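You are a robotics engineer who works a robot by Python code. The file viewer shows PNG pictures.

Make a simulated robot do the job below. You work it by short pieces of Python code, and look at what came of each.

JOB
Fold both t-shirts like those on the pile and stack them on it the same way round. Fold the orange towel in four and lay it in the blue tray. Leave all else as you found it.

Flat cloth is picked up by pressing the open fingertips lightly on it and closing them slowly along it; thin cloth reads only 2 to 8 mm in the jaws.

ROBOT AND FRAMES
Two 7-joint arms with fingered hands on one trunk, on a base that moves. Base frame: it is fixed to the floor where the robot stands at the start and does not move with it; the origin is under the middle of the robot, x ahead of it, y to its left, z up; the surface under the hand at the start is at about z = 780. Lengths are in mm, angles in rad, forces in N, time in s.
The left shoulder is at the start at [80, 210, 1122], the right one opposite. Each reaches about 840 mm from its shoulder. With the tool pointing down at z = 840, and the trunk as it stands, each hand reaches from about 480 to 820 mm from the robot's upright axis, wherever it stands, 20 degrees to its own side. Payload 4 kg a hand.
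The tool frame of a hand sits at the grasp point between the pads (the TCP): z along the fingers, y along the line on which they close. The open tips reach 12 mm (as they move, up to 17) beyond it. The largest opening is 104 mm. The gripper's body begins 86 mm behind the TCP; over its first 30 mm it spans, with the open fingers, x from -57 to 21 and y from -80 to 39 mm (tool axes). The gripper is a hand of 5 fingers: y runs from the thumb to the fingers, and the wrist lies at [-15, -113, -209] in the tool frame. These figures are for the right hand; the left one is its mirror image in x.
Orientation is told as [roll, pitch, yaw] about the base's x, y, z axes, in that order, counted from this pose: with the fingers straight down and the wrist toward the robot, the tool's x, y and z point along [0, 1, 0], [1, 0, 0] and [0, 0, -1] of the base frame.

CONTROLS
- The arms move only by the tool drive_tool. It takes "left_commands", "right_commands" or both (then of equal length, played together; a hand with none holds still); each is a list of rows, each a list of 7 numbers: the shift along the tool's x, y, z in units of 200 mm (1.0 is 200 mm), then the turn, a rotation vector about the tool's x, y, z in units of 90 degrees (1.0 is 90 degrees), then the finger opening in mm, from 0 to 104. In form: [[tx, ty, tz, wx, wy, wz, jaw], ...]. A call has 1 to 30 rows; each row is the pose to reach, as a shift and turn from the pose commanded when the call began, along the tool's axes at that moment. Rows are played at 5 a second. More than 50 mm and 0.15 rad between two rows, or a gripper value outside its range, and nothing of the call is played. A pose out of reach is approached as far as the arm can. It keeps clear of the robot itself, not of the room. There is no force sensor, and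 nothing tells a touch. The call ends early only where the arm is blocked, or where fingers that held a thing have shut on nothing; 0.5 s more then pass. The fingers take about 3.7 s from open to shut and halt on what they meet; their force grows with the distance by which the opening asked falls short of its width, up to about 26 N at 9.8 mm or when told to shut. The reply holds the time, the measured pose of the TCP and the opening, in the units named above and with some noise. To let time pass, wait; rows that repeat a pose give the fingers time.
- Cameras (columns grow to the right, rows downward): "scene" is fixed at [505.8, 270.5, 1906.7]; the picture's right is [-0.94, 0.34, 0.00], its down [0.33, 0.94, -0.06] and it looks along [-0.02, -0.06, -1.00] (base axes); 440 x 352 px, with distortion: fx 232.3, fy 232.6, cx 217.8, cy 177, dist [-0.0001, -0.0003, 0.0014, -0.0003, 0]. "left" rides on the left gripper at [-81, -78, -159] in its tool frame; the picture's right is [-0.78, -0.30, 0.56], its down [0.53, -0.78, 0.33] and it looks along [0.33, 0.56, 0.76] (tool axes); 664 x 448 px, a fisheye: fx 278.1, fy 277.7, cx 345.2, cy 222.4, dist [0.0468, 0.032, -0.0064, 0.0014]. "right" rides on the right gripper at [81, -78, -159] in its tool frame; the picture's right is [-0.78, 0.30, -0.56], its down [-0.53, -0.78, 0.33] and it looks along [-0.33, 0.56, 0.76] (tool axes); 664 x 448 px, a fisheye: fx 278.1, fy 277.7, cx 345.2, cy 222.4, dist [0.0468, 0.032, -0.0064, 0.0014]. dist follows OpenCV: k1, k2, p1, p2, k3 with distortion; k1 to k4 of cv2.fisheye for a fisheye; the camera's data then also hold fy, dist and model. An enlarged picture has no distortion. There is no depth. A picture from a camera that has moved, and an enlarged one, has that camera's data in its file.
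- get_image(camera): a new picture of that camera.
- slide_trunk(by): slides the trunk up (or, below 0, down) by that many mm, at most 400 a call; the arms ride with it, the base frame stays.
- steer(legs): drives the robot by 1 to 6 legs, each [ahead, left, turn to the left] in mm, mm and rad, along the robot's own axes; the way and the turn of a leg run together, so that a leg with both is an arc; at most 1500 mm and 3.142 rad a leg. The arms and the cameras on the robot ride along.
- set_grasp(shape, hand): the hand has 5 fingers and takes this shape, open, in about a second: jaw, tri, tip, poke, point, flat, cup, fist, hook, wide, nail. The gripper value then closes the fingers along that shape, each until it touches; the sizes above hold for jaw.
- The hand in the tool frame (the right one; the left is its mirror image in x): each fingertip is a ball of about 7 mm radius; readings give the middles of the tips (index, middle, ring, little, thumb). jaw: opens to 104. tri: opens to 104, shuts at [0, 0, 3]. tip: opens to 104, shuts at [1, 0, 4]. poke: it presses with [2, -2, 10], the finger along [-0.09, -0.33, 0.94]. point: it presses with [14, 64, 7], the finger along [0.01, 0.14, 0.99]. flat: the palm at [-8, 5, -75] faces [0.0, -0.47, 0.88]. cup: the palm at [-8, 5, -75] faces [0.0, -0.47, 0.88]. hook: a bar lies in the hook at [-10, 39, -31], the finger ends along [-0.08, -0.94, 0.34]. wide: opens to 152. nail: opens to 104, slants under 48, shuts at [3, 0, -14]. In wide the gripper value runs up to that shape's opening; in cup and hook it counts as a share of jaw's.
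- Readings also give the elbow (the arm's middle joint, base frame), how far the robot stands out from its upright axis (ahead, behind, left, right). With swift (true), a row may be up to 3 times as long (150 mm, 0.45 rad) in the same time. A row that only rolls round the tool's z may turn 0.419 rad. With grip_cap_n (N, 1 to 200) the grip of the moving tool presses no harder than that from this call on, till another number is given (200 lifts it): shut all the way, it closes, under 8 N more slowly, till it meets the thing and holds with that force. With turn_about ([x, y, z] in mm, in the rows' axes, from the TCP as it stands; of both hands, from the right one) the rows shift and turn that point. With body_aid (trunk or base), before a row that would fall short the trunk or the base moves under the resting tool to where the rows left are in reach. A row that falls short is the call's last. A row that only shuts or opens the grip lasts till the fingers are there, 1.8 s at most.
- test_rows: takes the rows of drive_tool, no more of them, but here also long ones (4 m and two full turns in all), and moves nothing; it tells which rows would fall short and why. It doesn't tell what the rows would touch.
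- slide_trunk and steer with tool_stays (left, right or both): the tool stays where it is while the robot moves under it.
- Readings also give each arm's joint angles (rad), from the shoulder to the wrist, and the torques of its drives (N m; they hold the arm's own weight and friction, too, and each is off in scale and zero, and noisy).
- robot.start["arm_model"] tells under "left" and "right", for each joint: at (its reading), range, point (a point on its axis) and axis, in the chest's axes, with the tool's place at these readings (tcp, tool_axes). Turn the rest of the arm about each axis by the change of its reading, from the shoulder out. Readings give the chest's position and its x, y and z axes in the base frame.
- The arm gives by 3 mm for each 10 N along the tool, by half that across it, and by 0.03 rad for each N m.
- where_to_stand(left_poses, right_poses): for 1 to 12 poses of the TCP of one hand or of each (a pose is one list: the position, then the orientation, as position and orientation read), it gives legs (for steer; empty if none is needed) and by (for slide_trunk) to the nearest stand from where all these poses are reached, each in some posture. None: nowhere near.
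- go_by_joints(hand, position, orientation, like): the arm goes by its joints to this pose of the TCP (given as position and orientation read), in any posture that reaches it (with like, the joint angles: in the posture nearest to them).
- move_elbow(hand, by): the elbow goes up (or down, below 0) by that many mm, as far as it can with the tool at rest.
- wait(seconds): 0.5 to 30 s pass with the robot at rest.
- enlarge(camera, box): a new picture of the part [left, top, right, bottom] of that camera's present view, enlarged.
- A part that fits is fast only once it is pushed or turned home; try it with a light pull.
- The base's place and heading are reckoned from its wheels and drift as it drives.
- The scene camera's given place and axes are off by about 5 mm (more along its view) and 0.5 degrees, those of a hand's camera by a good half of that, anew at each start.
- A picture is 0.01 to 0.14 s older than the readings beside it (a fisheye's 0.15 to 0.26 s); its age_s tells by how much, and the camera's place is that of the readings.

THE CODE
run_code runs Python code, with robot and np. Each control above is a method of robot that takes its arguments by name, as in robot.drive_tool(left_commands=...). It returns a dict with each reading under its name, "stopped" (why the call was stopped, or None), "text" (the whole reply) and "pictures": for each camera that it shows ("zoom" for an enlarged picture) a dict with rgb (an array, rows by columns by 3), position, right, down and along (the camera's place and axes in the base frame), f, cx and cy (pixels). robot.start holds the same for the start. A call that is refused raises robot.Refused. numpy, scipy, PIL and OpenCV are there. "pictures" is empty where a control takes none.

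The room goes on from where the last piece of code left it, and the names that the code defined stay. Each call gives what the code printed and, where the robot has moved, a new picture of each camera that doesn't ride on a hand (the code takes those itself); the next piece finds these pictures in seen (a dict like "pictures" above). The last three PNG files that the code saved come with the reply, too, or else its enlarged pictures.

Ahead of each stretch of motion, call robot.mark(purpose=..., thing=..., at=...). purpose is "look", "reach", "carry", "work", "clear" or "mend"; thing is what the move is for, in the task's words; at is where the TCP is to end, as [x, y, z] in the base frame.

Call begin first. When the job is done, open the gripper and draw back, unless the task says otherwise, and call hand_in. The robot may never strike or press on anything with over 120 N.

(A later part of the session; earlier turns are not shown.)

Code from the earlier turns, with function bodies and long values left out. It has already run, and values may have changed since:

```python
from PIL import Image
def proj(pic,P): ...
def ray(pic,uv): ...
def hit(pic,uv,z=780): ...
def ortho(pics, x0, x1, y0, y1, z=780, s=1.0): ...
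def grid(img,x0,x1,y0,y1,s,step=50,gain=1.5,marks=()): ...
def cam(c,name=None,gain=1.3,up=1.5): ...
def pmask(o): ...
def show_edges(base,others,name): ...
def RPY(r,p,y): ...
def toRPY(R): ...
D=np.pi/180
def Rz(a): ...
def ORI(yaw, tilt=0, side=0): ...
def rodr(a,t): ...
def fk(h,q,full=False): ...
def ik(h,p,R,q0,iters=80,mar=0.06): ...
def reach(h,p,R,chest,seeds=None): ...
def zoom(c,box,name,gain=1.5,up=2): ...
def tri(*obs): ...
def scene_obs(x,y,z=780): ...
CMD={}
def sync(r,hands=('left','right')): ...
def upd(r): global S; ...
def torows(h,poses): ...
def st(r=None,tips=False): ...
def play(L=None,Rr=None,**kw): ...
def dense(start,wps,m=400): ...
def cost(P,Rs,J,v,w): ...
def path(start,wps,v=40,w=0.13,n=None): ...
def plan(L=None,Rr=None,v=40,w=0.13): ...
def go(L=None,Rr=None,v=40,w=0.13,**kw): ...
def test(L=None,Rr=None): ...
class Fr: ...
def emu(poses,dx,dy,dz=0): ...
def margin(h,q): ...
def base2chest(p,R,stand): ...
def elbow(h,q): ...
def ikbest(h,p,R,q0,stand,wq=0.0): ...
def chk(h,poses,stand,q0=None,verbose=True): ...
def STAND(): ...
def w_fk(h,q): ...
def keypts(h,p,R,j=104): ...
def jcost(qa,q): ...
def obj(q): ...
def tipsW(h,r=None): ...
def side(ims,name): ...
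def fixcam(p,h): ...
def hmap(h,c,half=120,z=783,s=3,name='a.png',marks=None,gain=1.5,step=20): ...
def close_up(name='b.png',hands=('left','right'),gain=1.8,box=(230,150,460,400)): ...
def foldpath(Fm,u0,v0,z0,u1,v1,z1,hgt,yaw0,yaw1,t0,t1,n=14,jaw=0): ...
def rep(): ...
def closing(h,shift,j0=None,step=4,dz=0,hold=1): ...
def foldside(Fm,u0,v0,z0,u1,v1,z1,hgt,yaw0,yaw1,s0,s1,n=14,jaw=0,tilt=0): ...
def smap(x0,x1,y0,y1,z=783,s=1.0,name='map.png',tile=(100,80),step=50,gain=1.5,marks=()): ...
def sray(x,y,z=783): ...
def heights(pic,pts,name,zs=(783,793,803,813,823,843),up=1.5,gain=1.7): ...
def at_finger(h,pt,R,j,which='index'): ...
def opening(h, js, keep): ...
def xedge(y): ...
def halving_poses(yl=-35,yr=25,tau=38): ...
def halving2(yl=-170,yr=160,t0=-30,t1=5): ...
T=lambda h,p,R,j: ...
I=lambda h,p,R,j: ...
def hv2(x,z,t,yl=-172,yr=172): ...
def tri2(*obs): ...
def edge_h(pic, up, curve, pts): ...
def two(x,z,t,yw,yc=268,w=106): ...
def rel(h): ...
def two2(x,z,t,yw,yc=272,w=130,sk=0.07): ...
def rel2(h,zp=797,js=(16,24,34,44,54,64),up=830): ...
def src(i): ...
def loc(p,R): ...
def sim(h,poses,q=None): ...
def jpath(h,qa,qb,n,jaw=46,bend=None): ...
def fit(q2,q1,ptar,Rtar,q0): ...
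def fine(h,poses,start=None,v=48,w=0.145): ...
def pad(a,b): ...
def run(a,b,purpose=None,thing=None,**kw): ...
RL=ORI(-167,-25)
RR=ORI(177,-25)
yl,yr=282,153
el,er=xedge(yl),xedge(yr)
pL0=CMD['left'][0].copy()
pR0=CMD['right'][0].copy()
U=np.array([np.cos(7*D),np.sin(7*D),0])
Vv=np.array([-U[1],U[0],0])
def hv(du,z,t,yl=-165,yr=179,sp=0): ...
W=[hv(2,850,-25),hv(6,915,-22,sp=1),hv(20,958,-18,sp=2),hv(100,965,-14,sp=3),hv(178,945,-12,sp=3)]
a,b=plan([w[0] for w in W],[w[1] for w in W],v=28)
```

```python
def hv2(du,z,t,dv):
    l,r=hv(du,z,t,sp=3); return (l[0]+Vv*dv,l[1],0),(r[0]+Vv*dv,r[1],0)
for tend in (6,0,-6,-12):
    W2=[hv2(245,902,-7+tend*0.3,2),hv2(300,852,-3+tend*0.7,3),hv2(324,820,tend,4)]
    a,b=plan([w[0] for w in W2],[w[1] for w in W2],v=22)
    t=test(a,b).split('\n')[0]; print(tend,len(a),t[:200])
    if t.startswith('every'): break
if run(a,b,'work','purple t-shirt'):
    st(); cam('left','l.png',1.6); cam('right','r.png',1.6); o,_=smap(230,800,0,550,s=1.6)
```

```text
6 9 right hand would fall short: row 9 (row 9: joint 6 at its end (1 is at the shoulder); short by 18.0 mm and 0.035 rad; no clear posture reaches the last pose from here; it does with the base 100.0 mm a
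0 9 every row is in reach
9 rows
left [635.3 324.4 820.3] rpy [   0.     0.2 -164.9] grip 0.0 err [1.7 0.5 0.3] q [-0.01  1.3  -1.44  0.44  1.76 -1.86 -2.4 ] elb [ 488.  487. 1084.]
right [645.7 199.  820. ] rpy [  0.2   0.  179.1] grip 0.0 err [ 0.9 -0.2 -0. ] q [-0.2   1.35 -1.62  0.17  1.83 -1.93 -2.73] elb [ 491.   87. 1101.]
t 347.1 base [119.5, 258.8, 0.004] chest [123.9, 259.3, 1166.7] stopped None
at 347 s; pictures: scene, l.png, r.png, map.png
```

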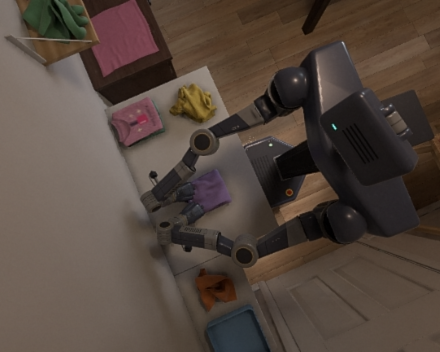

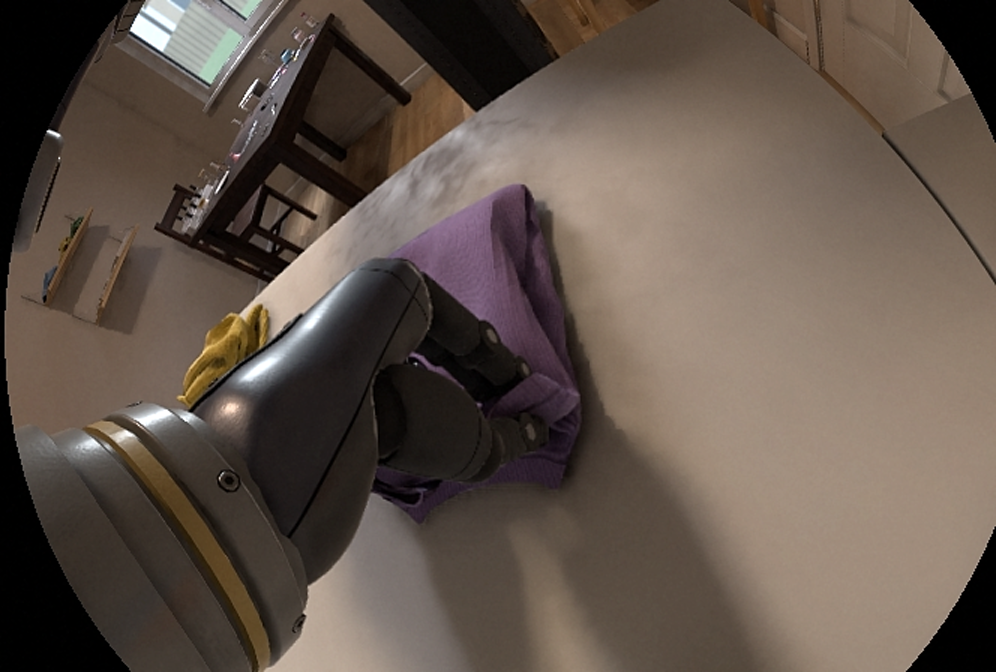

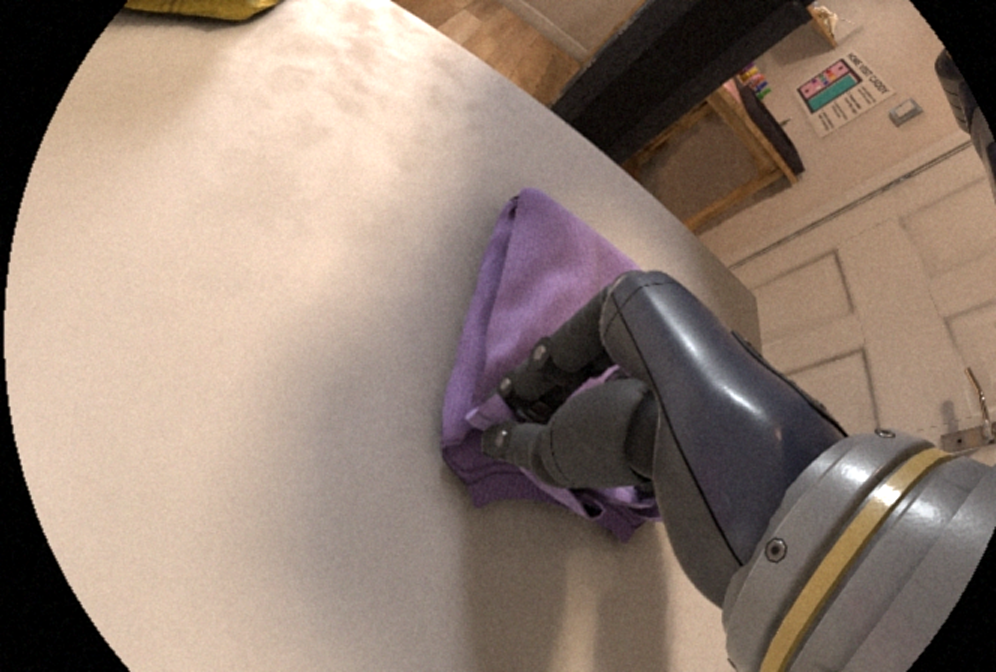

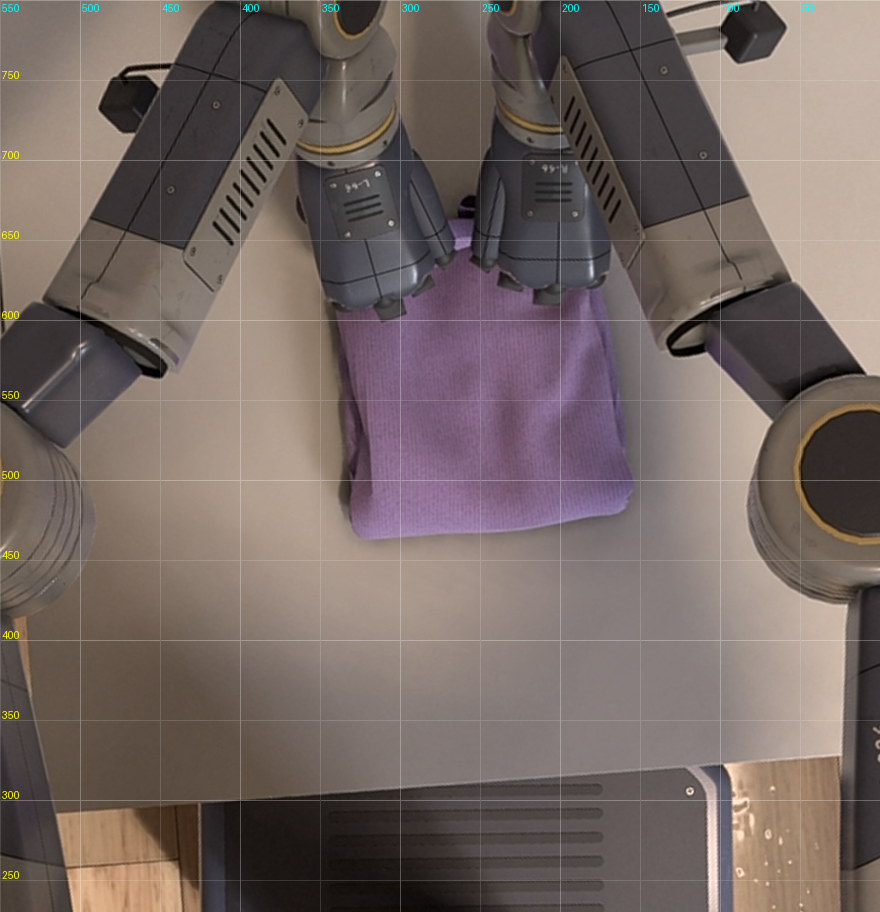

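```python
fl=tipsW('left')[0]; fr=tipsW('right')[0]; print(fl,fr)
seq=[(0,0,-3,10),(2,-1,-6,18),(8,-3,-9,26),(16,-4,-12,28),(23,-3,-15,28),(25,14,-17,30),(15,45,-20,34)]
a=[I('left',fl+U*dx+[0,0,dz],ORI(-165,t),j) for dx,dz,t,j in seq]; b=[I('right',fr+U*dx+[0,0,dz],ORI(179,t),j) for dx,dz,t,j in seq]
a+=path(a[-1],[(np.array([595,300,880.]),ORI(-168,-10),70),(np.array([572,265,868.]),ORI(-173,0),100)],n=7)
b+=path(b[-1],[(np.array([560,110,895.]),ORI(172,-20),60),(np.array([400,50,885.]),ORI(165,-22),80)],n=7)
if run(a,b,'clear','purple t-shirt'):
    st(); cam('left','l.png',1.6); cam('right','r.png',1.6); o,_=smap(230,800,0,550,s=1.6)
```

```text
[628.38458104 327.81617637 815.78262028] [639.19136772 192.08357348 814.32102562]
16 rows
left [572.6 265.5 868.4] rpy [   0.2    0.  -172.9] grip 95.7 err [0.6 0.5 0.4] q [ 0.02  1.35 -1.47  0.83  1.86 -1.87 -2.15] elb [ 490.  496. 1098.]
right [400.5  48.8 884.7] rpy [1.00e-01 2.19e+01 1.65e+02] grip 81.1 err [ 0.5 -1.2 -0.3] q [ 1.07  1.54 -1.77  2.22  1.68 -1.47 -1.75] elb [ 327. -223. 1162.]
t 351.7 base [119.5, 258.8, 0.004] chest [122.8, 258.1, 1167.0] stopped None
at 352 s; pictures: scene, l.png, r.png, map.png
```

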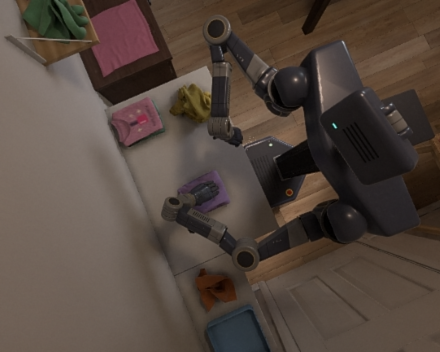

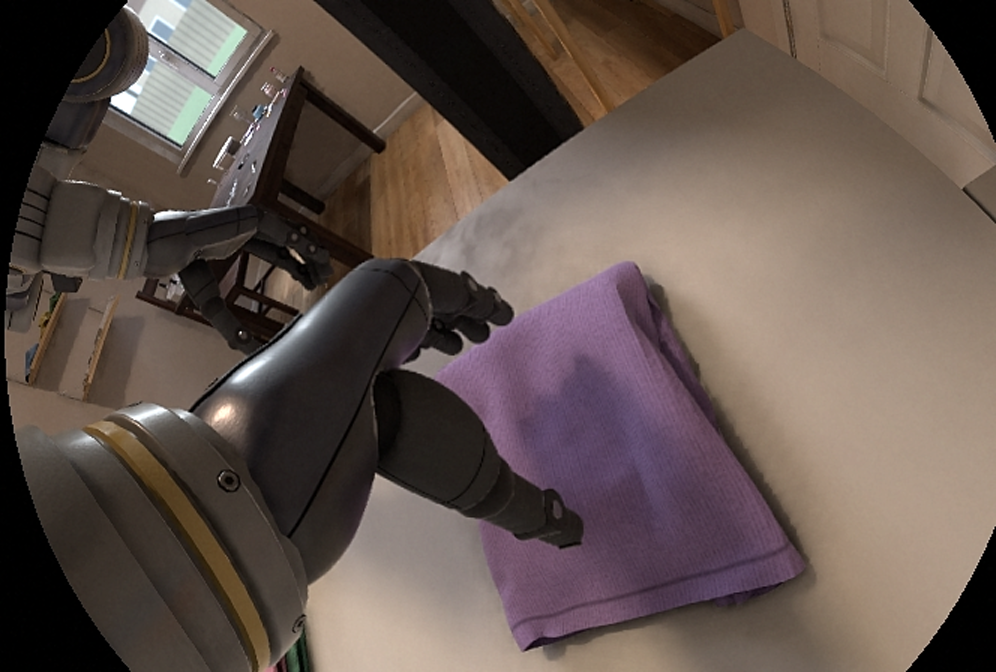

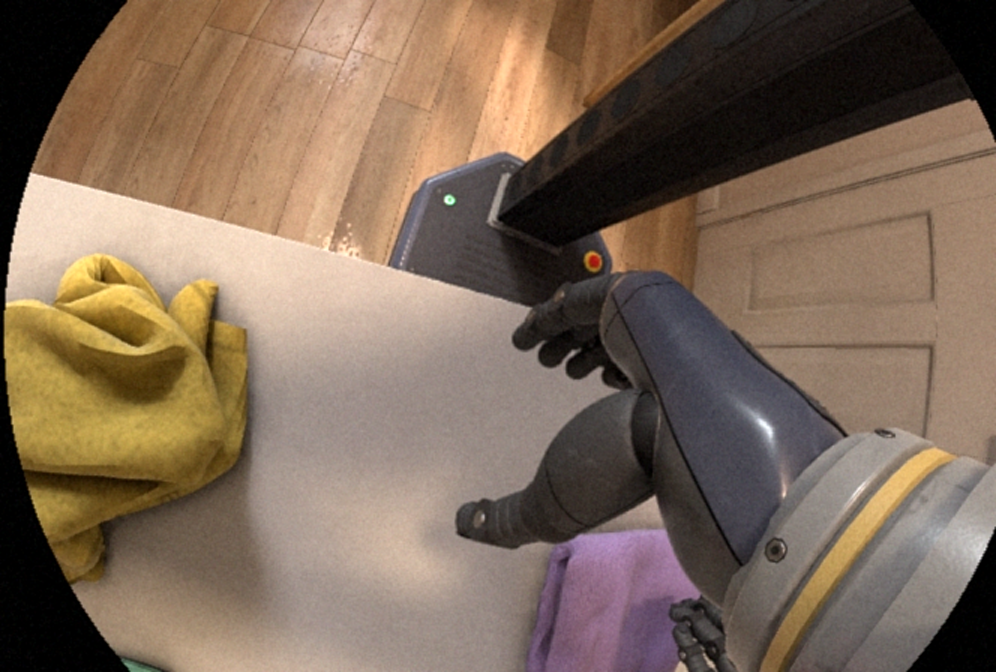

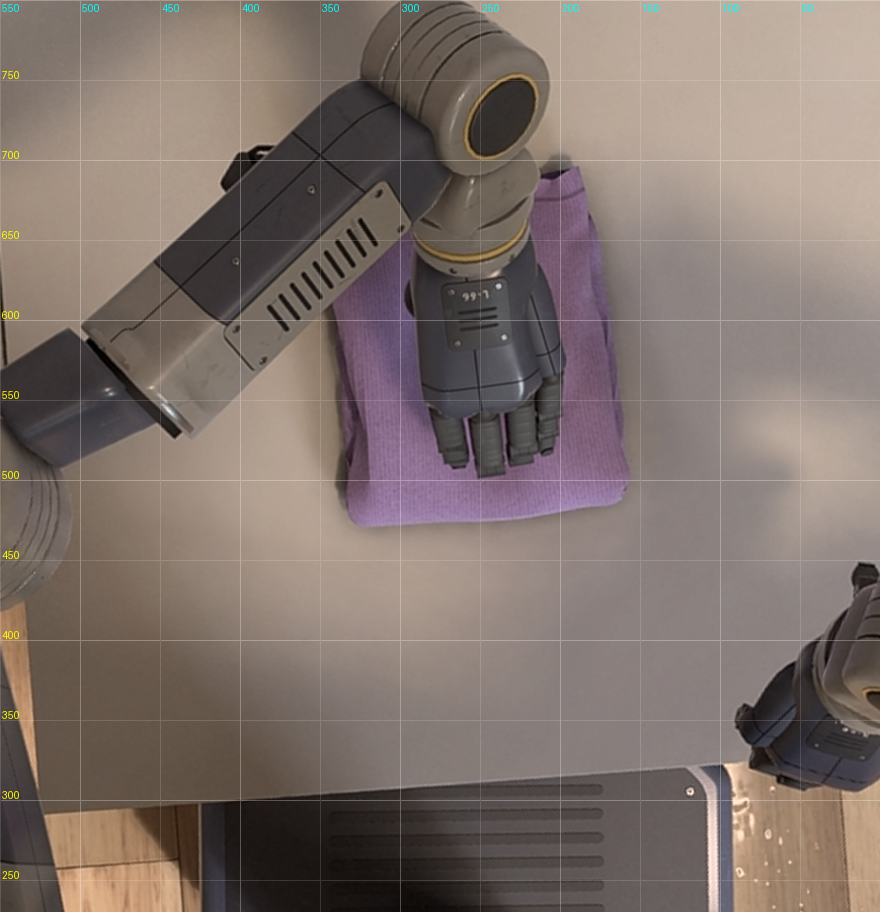

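```python
C0=np.array([580,261,0.]); C1=np.array([505,245,0.])
def tw(s,z): return (np.r_[(C0+(C1-C0)*s)[:2],z],ORI(-173+177*s,0),100)
a=path(CMD['left'],[tw(0,825)],v=25)+[tw(0,813),tw(0,804),tw(0,798.5)]
a2=[tw(s,798.5) for s in np.linspace(0,1,24)[1:]]
print(test(a+a2,None).split('\n')[0]); print([q.round(2) for q,ok in sim('left',a+a2)][::6])
if run(a,None,'work','purple t-shirt'):
    rep()
    if run(a2[:11],None): rep(); o,_=smap(330,750,50,450,s=1.6)
```

```text
every row is in reach
[array([-0.01,  1.32, -1.49,  0.76,  1.84, -1.85, -2.21]), array([ 0.05,  1.21, -1.48,  0.78,  1.83, -1.67, -2.04]), array([ 0.44,  1.08, -1.53,  1.3 ,  1.69, -1.2 , -1.21]), array([ 0.66,  0.99, -1.72,  1.74,  0.99, -0.89, -0.01]), array([ 0.55,  0.65, -1.67,  1.91,  0.14, -1.4 ,  0.96])]
5 rows
l z 799.4 err [0.4 0.9 0.9] g 95.7 tipz [796.5 794.7 799.8 817.8 798.3] tq [-0.25, 14.25, 2.76, 0.87, 0.31, -0.36, 0.02]
r z 884.7 err [ 0.2 -1.3 -0.3] g 81.1 tipz [863.  862.9 867.3 881.  899.8] tq [1.05, 7.8, 3.41, 1.13, 0.35, 0.01, 0.13]
11 rows
l z 798.6 err [0.6 0.9 0.1] g 100.6 tipz [794.1 793.9 798.9 816.9 796.5] tq [-0.42, 8.53, 4.22, 2.15, 0.27, 0.52, 0.01]
r z 884.8 err [ 0.2 -0.8 -0.2] g 81.1 tipz [863.  862.9 867.3 881.  900. ] tq [1.08, 8.17, 3.38, 1.36, 0.35, 0.02, 0.15]
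at 356 s; pictures: scene, map.png
```

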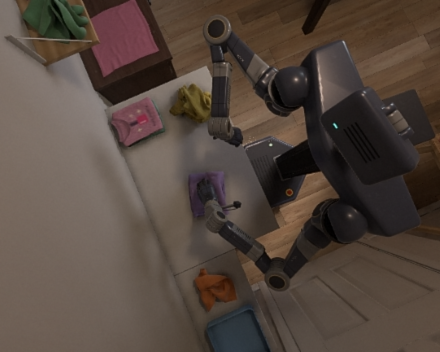

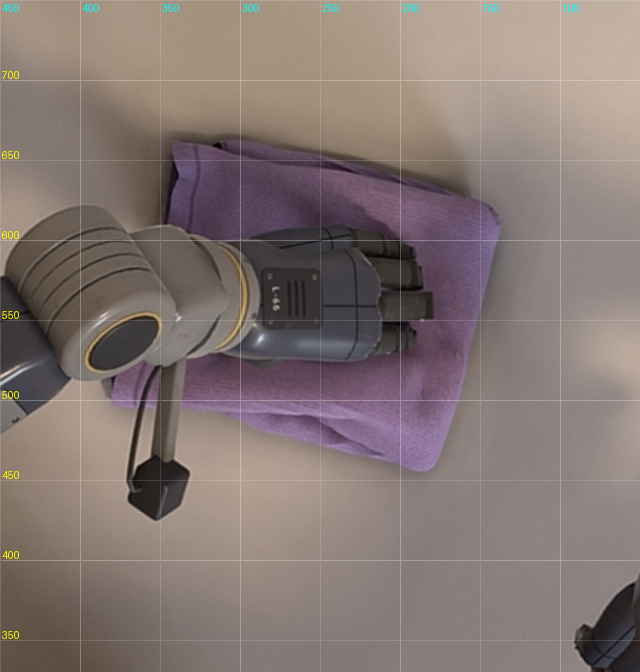

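```python
def tw(s,z): return (np.r_[(C0+(C1-C0)*min(s,1))[:2],z],ORI(-173+177*s,0),100)
a2=[tw(s,796.3) for s in np.linspace(11/23,1.08,15)[1:]]
if run(a2,None): st(); o,_=smap(300,720,50,450,s=1.6); cam('left','l.png',1.6)
```

```text
14 rows
left [505.2 245.  796.7] rpy [-0.4 -0.5 18.2] grip 92.3 err [0.2 0.  0.4] q [ 0.11  0.52 -1.35  1.77 -0.16 -1.86  1.49] elb [341. 505. 904.]
right [400.2  48.5 884.7] rpy [1.00e-01 2.19e+01 1.65e+02] grip 81.1 err [ 0.2 -1.5 -0.3] q [ 1.07  1.54 -1.77  2.21  1.68 -1.47 -1.75] elb [ 328. -223. 1162.]
t 359.5 base [119.5, 258.8, 0.004] chest [121.7, 257.6, 1166.8] stopped None
at 360 s; pictures: scene, map.png, l.png
```

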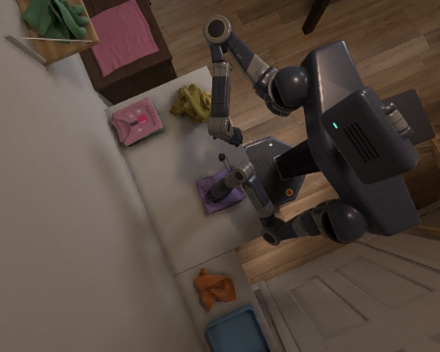

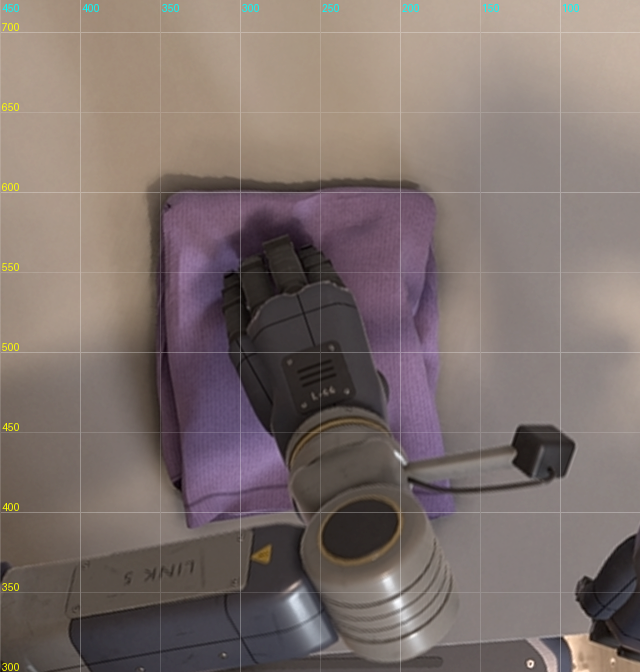

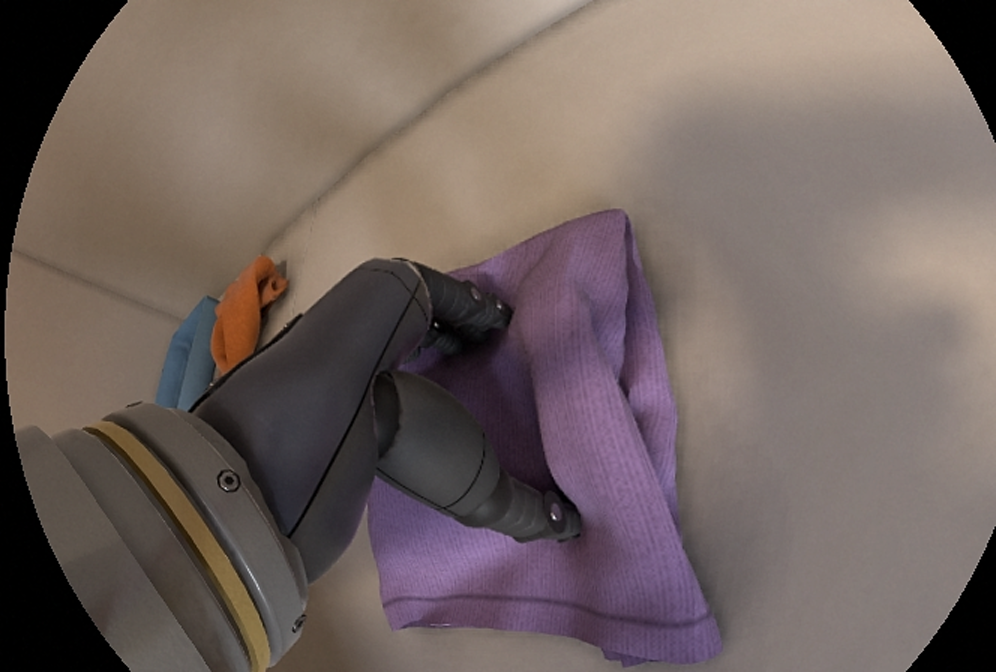

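```python
Rd=ORI(181,1)
a=path(CMD['left'],[(np.array([505,247,830.]),ORI(16,0),96),(np.array([500,330,880.]),ORI(-25,0),90),(np.array([460,440,890.]),ORI(-85,-5),85),(np.array([380,440,880.]),ORI(-135,-15),85),(np.array([335,400,865.]),ORI(-168,-22),88)],w=0.14,v=45)
b=[CMD['right']]*0+path(CMD['right'],[(np.array([425,90,884.]),ORI(168,-18),70)],n=6)
b+=path(b[-1],[I('right',[440,225,858],ORI(178,-4),50),I('right',[446,244,815],Rd,44)],v=35)+[I('right',[446,244,803],Rd,44),I('right',[446,244,794],Rd,44)]
b+=path(b[-1],[I('right',[320,238,794],Rd,44)],v=21)
b+=path(b[-1],[I('right',[318,238,822],ORI(180,-2),48),I('right',[265,200,835],ORI(178,-14),72),I('right',[235,180,800],ORI(177,-25),92)],v=30)
print(len(a),len(b))
if run(a,b,'work','purple t-shirt'):
    st(); o,_=smap(230,620,50,450,s=1.8); cam('left','l.png',1.8); cam('right','r.png',1.8)
```

```text
24 28
NOT PLAYED left hand would fall short: row 24 (row 24: the arm would meet the robot's body; short by 14.0 mm and 5.027 rad; another posture of the arm reaches the last pose; with body_aid the robot looks for a place from which the rows are in reach)
at 363 s; pictures: scene
```

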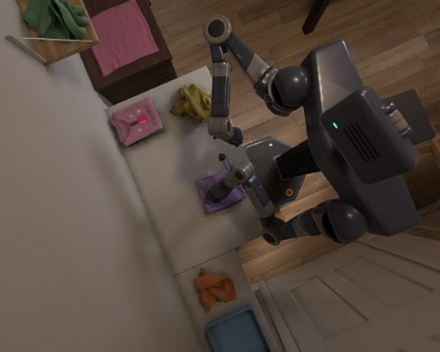

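```python
a=path(CMD['left'],[(np.array([505,247,830.]),ORI(16,0),96),(np.array([500,330,880.]),ORI(-25,0),90),(np.array([460,440,890.]),ORI(-85,-5),85),(np.array([380,440,880.]),ORI(-130,-15),85),(np.array([335,410,865.]),ORI(-155,-20),88)],w=0.14,v=45,n=26)
if run(a,b,'work','purple t-shirt'):
    st(); o,_=smap(230,620,50,450,s=1.8); cam('left','l.png',1.8); cam('right','r.png',1.8)
```

```text
28 rows
left [334.7 411.  864.6] rpy [   0.3   20.  -154.9] grip 86.3 err [-0.3  1.  -0.4] q [ 0.98  1.07 -1.77  2.36  1.36 -1.71 -1.29] elb [ 329.  701. 1027.]
right [282.6 183.4 825.9] rpy [  0.2  24.8 176.9] grip 95.2 err [ 0.6 -0.1 -0.3] q [ 0.24  1.32 -2.05  2.31  1.24 -1.28 -0.95] elb [ 481.  -37. 1102.]
t 371.6 base [119.5, 258.8, 0.004] chest [121.8, 259.6, 1167.2] stopped None
at 372 s; pictures: scene, map.png, l.png, r.png
```

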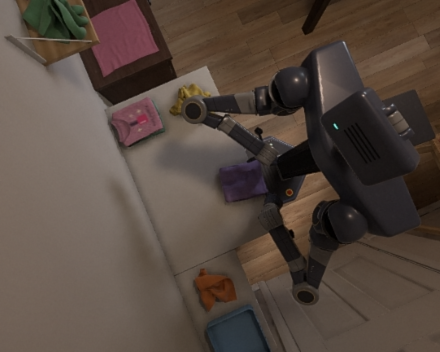

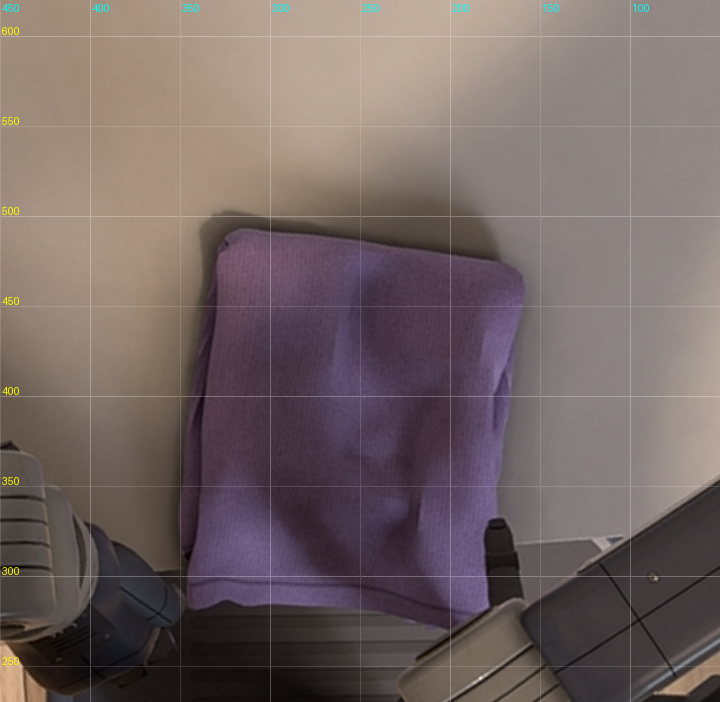

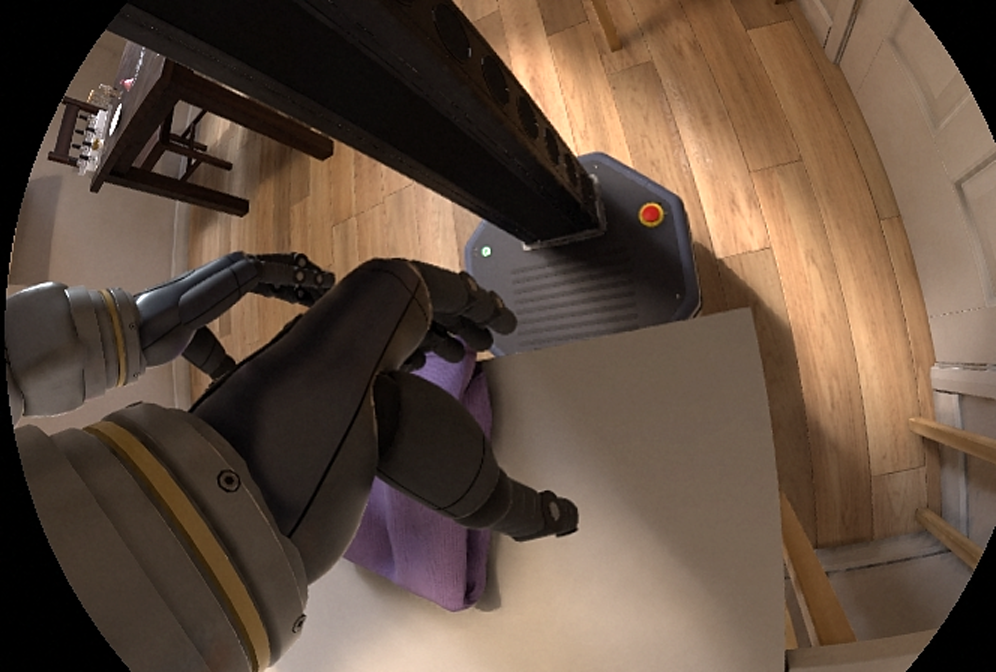

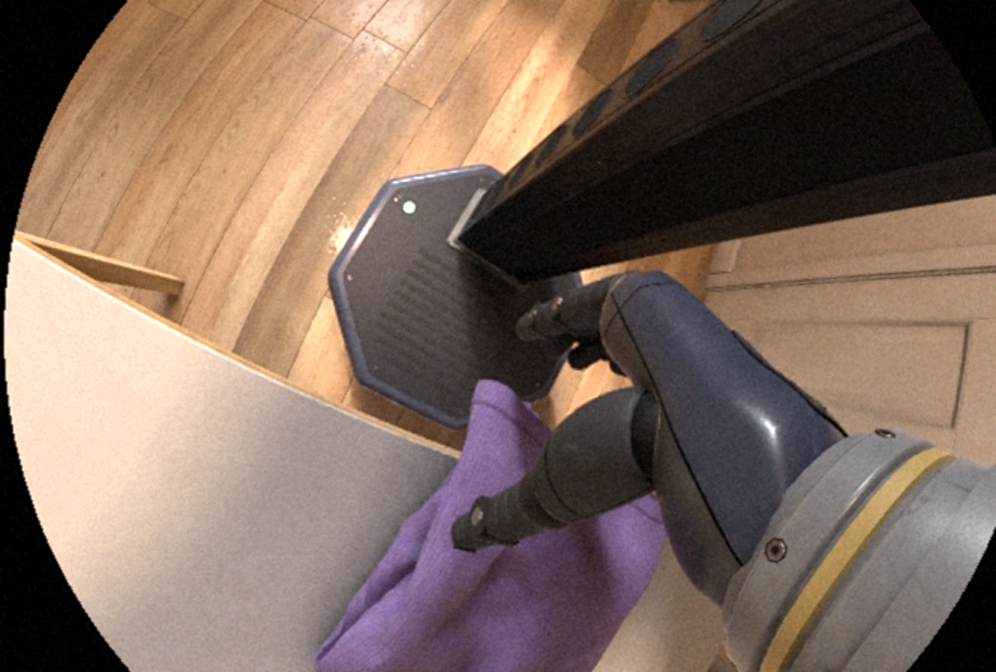

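```python
RL=ORI(-178,-25); RR=ORI(178,-25)
a=path(CMD['left'],[T('left',[362,345,850],ORI(-172,-25),92),T('left',[353,324,822],RL,94)],w=0.14,v=35)+[T('left',[353,323,806],RL,94),T('left',[353,323,793.5],RL,94)]
a+=path(a[-1],[T('left',[329,322,793.5],RL,94)],n=3)+[T('left',[329,323,806],RL,98),I('left',[236,328,765],RL,102)]
b=path(CMD['right'],[I('right',[236,196,768],RR,102)],n=6)
if run(a,b,'work','purple t-shirt'):
    st(); print(tipsW('left').round(),tipsW('right').round()); close_up('a.png',gain=2.4,box=(200,150,460,420)); o,_=smap(230,560,100,420,s=2.2)
```

```text
11 rows
left [287.2 324.6 793.2] rpy [   0.    25.1 -178.1] grip 100.6 err [-0.3  0.8 -0.1] q [ 0.43  0.9  -2.03  2.22  0.98 -1.59 -1.19] elb [410. 586. 988.]
right [287.6 200.  796.3] rpy [ -0.2  24.9 177.7] grip 96.2 err [ 0.1 -0.2 -0. ] q [ 0.19  1.26 -2.1   2.21  1.17 -1.24 -0.98] elb [ 481.  -22. 1086.]
t 374.2 base [119.5, 258.8, 0.004] chest [122.0, 259.3, 1167.2] stopped None
[[239. 328. 766.]
 [237. 312. 765.]
 [235. 295. 768.]
 [230. 280. 787.]
 [341. 326. 816.]] [[241. 196. 771.]
 [237. 213. 768.]
 [235. 230. 771.]
 [232. 245. 790.]
 [342. 199. 821.]]
at 375 s; pictures: scene, a.png, map.png
```

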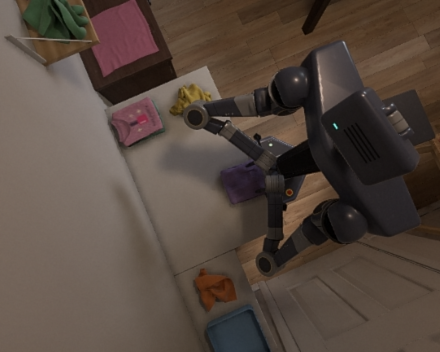

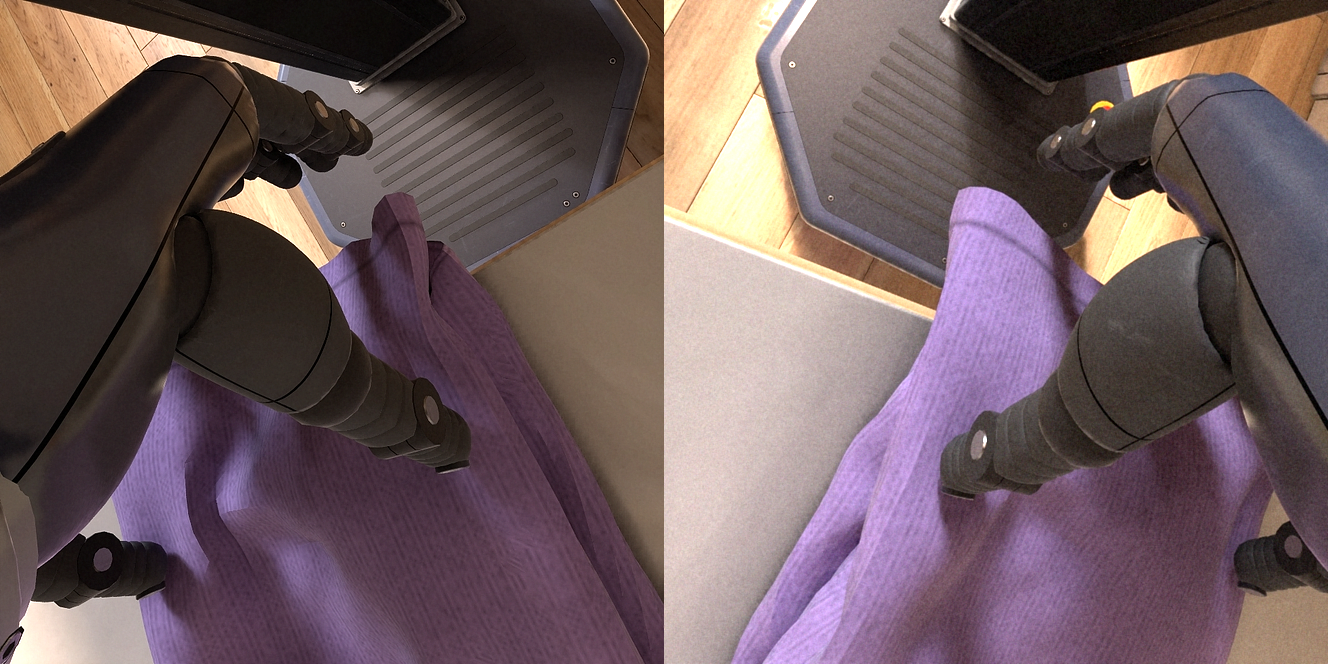

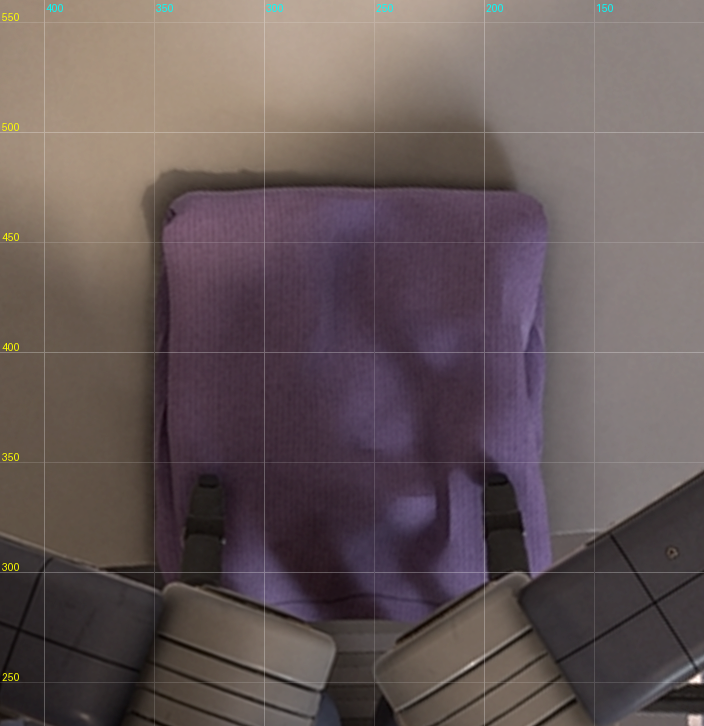

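```python
yl,yr=327,195; el,er=xedge(yl),xedge(yr)
def sc(h,y,e,yaw): return [I(h,[e+dx,y,z],ORI(yaw,t),j) for dx,z,t,j in [(-55,756,-28,102),(-38,752,-32,102),(-20,755,-34,100),(-12,768,-35,94),(-10,782,-35,86),(-5,792,-35,76),(2,796,-35,66),(7,801,-35,58)]]
a=sc('left',yl,el,-177); b=sc('right',yr,er,180)
print(keypts('left',*a[2])[:5].round(),keypts('right',*b[4])[:5].round())
if run(a,b,'reach','folded purple t-shirt',grip_cap_n=8):
    rep(); close_up('a.png',gain=2.6,box=(200,150,460,420))
```

```text
[[287. 327. 755.]
 [288. 310. 755.]
 [286. 293. 759.]
 [277. 277. 774.]
 [380. 326. 821.]] [[306. 195. 782.]
 [306. 212. 782.]
 [304. 229. 786.]
 [293. 244. 801.]
 [387. 201. 841.]]
8 rows
l z 824.4 err [-0.2  0.7 -0.8] g 66.8 tipz [795.3 798.8 801.9 810.9 844.5] tq [-0.5, 5.6, 2.7, 2.65, -0.11, 0.1, 0.06]
r z 825.5 err [ 0.1 -0.8  0.3] g 60.8 tipz [799.4 800.1 803.9 814.6 844.8] tq [0.57, 7.36, 3.47, 2.4, 0.03, 0.1, 0.13]
at 380 s; pictures: scene, a.png
```

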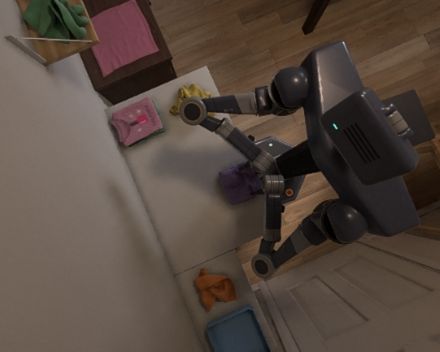

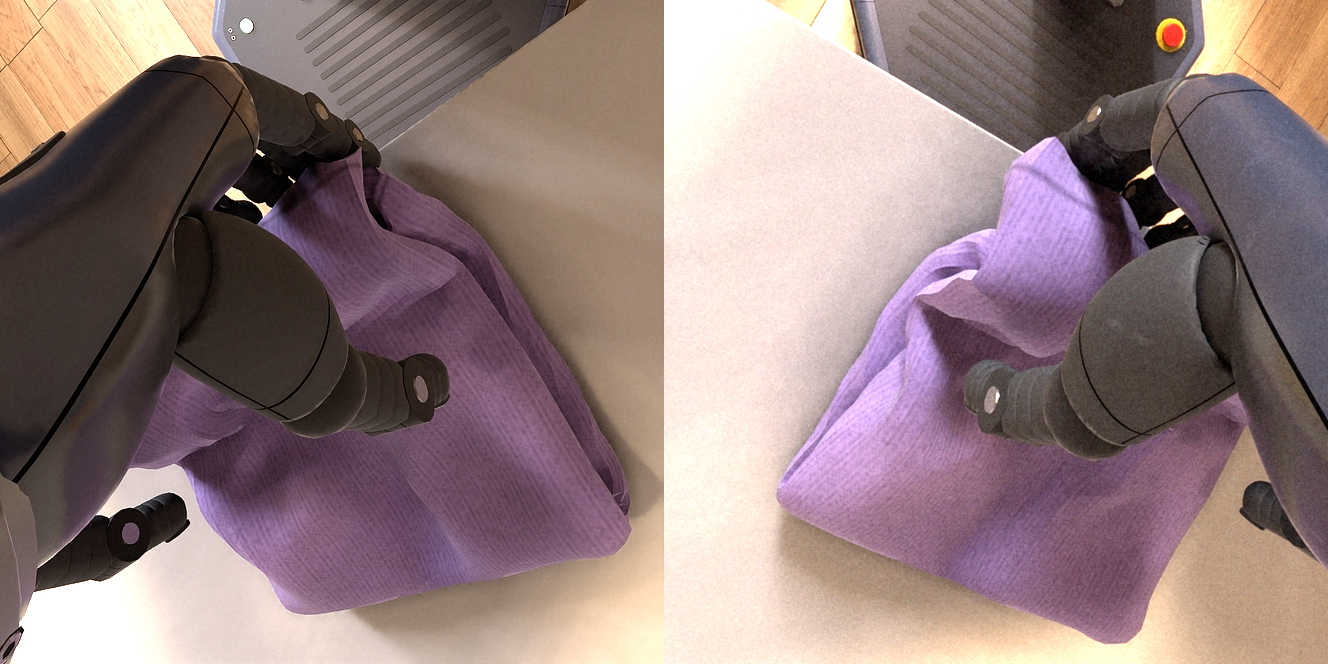

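```python
side([Image.fromarray((robot.enlarge(camera=h,box=bx)['pictures']['zoom']['rgb']*3.0).clip(0,255).astype(np.uint8)) for h,bx in (('left',[295,185,405,295]),('right',[290,185,400,295]))],'a.png')
cam('left','l.png',2.2); cam('right','r.png',2.2)
```

```text
at 381 s; pictures: a.png, l.png, r.png
```

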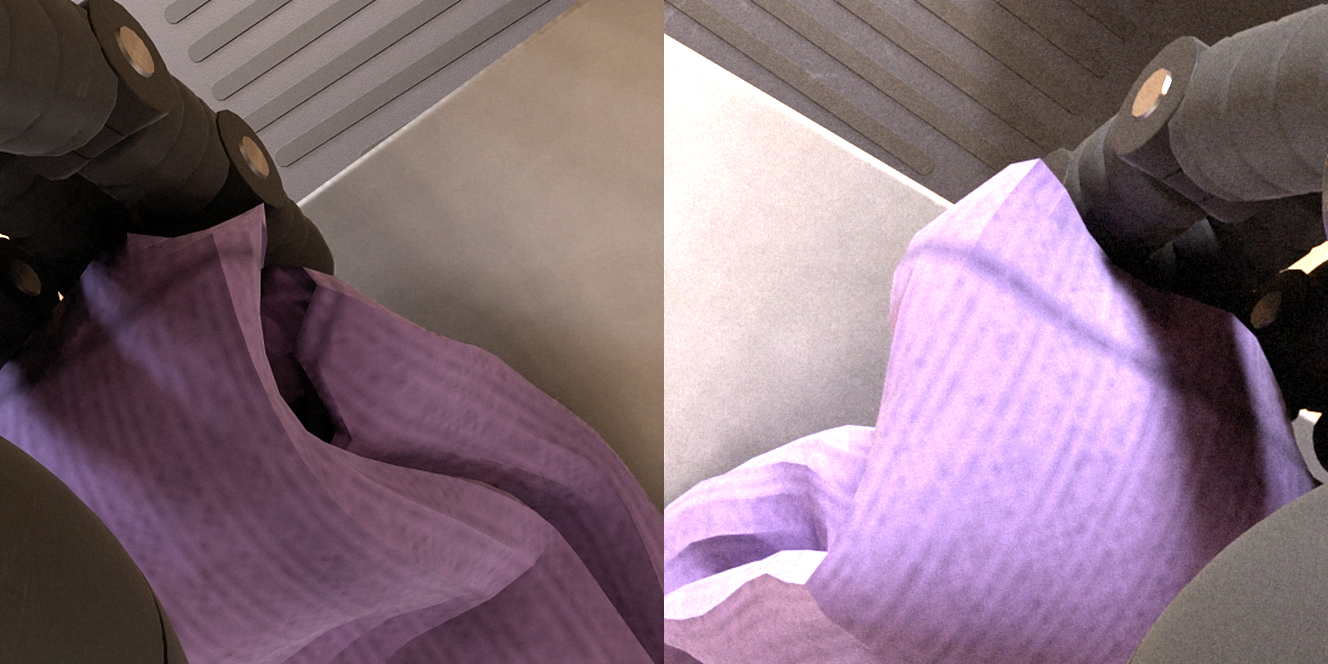

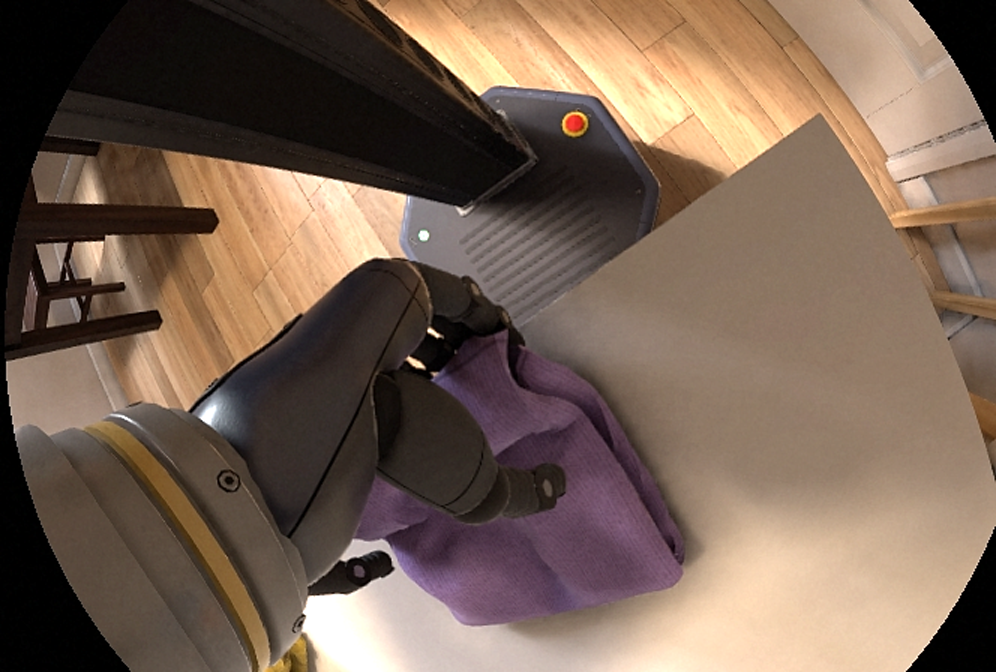

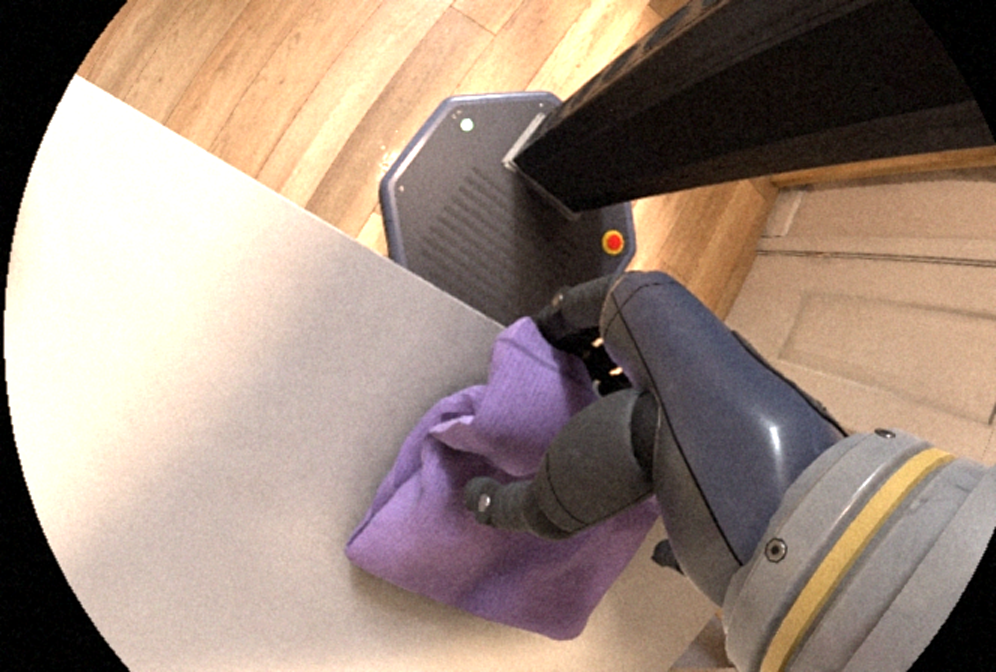

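```python
def redo(h,y,e,yaw,T2=-52,sg=1):
    out=[I(h,[e-6,y,794],ORI(yaw,-33),64),I(h,[e-22,y,782],ORI(yaw,-31),66),T(h,[e+34,y-6*sg,803],ORI(yaw,-30),66),T(h,[e+33,y-6*sg,792.5],ORI(yaw,-30),68)]
    out+=[T(h,[e+dx,y-6*sg,z],ORI(yaw,t),j) for dx,z,t,j in [(24,792.5,-32,70),(14,792.5,-34,72),(5,792.5,-36,74)]]
    sc=[T(h,[e+6,y-6*sg,803],ORI(yaw,-42),72)]+[I(h,[e+dx,y,z],ORI(yaw,t),j) for dx,z,t,j in [(-36,752,-48,66),(-20,757,T2,58),(-12,770,T2,52),(-10,782,T2,46),(-8,792,T2,40)]]
    return out,sc
for T2 in (-55,-50,-45):
    a1,a2=redo('left',yl,el,-177,T2,1); b1,b2=redo('right',yr,er,180,T2,-1)
    print(T2,test(*pad(fine('left',a1+a2),fine('right',b1+b2))).split('\n')[0][:250])
for q in a1+a2: print(keypts('left',*q)[[0,4]].round().tolist())
```

```text
-55 every row is in reach
-50 every row is in reach
-45 every row is in reach
[[301.0, 327.0, 794.0], [365.0, 324.0, 838.0]]
[[285.0, 327.0, 782.0], [353.0, 325.0, 825.0]]
[[271.0, 323.0, 762.0], [340.0, 321.0, 803.0]]
[[268.0, 323.0, 750.0], [339.0, 321.0, 793.0]]
[[259.0, 323.0, 747.0], [330.0, 321.0, 793.0]]
[[249.0, 323.0, 743.0], [320.0, 321.0, 793.0]]
[[240.0, 323.0, 740.0], [311.0, 321.0, 793.0]]
[[249.0, 324.0, 744.0], [312.0, 321.0, 803.0]]
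[[271.0, 327.0, 752.0], [323.0, 324.0, 813.0]]
[[287.0, 327.0, 757.0], [337.0, 324.0, 810.0]]
[[295.0, 327.0, 770.0], [340.0, 323.0, 818.0]]
[[297.0, 327.0, 782.0], [338.0, 323.0, 826.0]]
[[299.0, 327.0, 792.0], [336.0, 323.0, 832.0]]
at 381 s; pictures: scene
```

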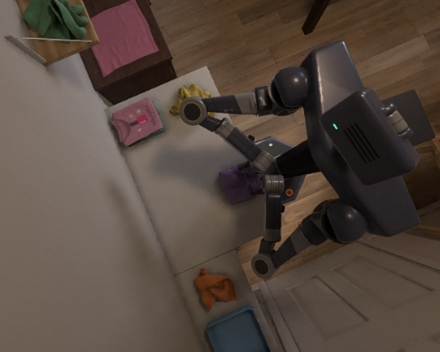

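```python
a1,a2=redo('left',yl,el,-177,-55,1); b1,b2=redo('right',yr,er,180,-55,-1)
if run(a1+a2[:1],b1+b2[:1],'mend','folded purple t-shirt'):
    rep(); close_up('a.png',gain=2.6,box=(200,150,460,420)); o,_=smap(230,560,100,420,s=2.2)
```

```text
8 rows
l z 775.6 err [ 0.2  0.5 -0.4] g 71.8 tipz [744.  744.  748.  755.6 803.1] tq [0.19, 4.33, 2.34, 4.22, -0.04, 0.1, -0.04]
r z 775.9 err [-0.4 -0.5 -0.1] g 72.5 tipz [744.3 744.2 747.  759.  802.4] tq [0.77, 6.93, 3.0, 4.17, -0.06, 0.04, 0.1]
at 384 s; pictures: scene, a.png, map.png
```

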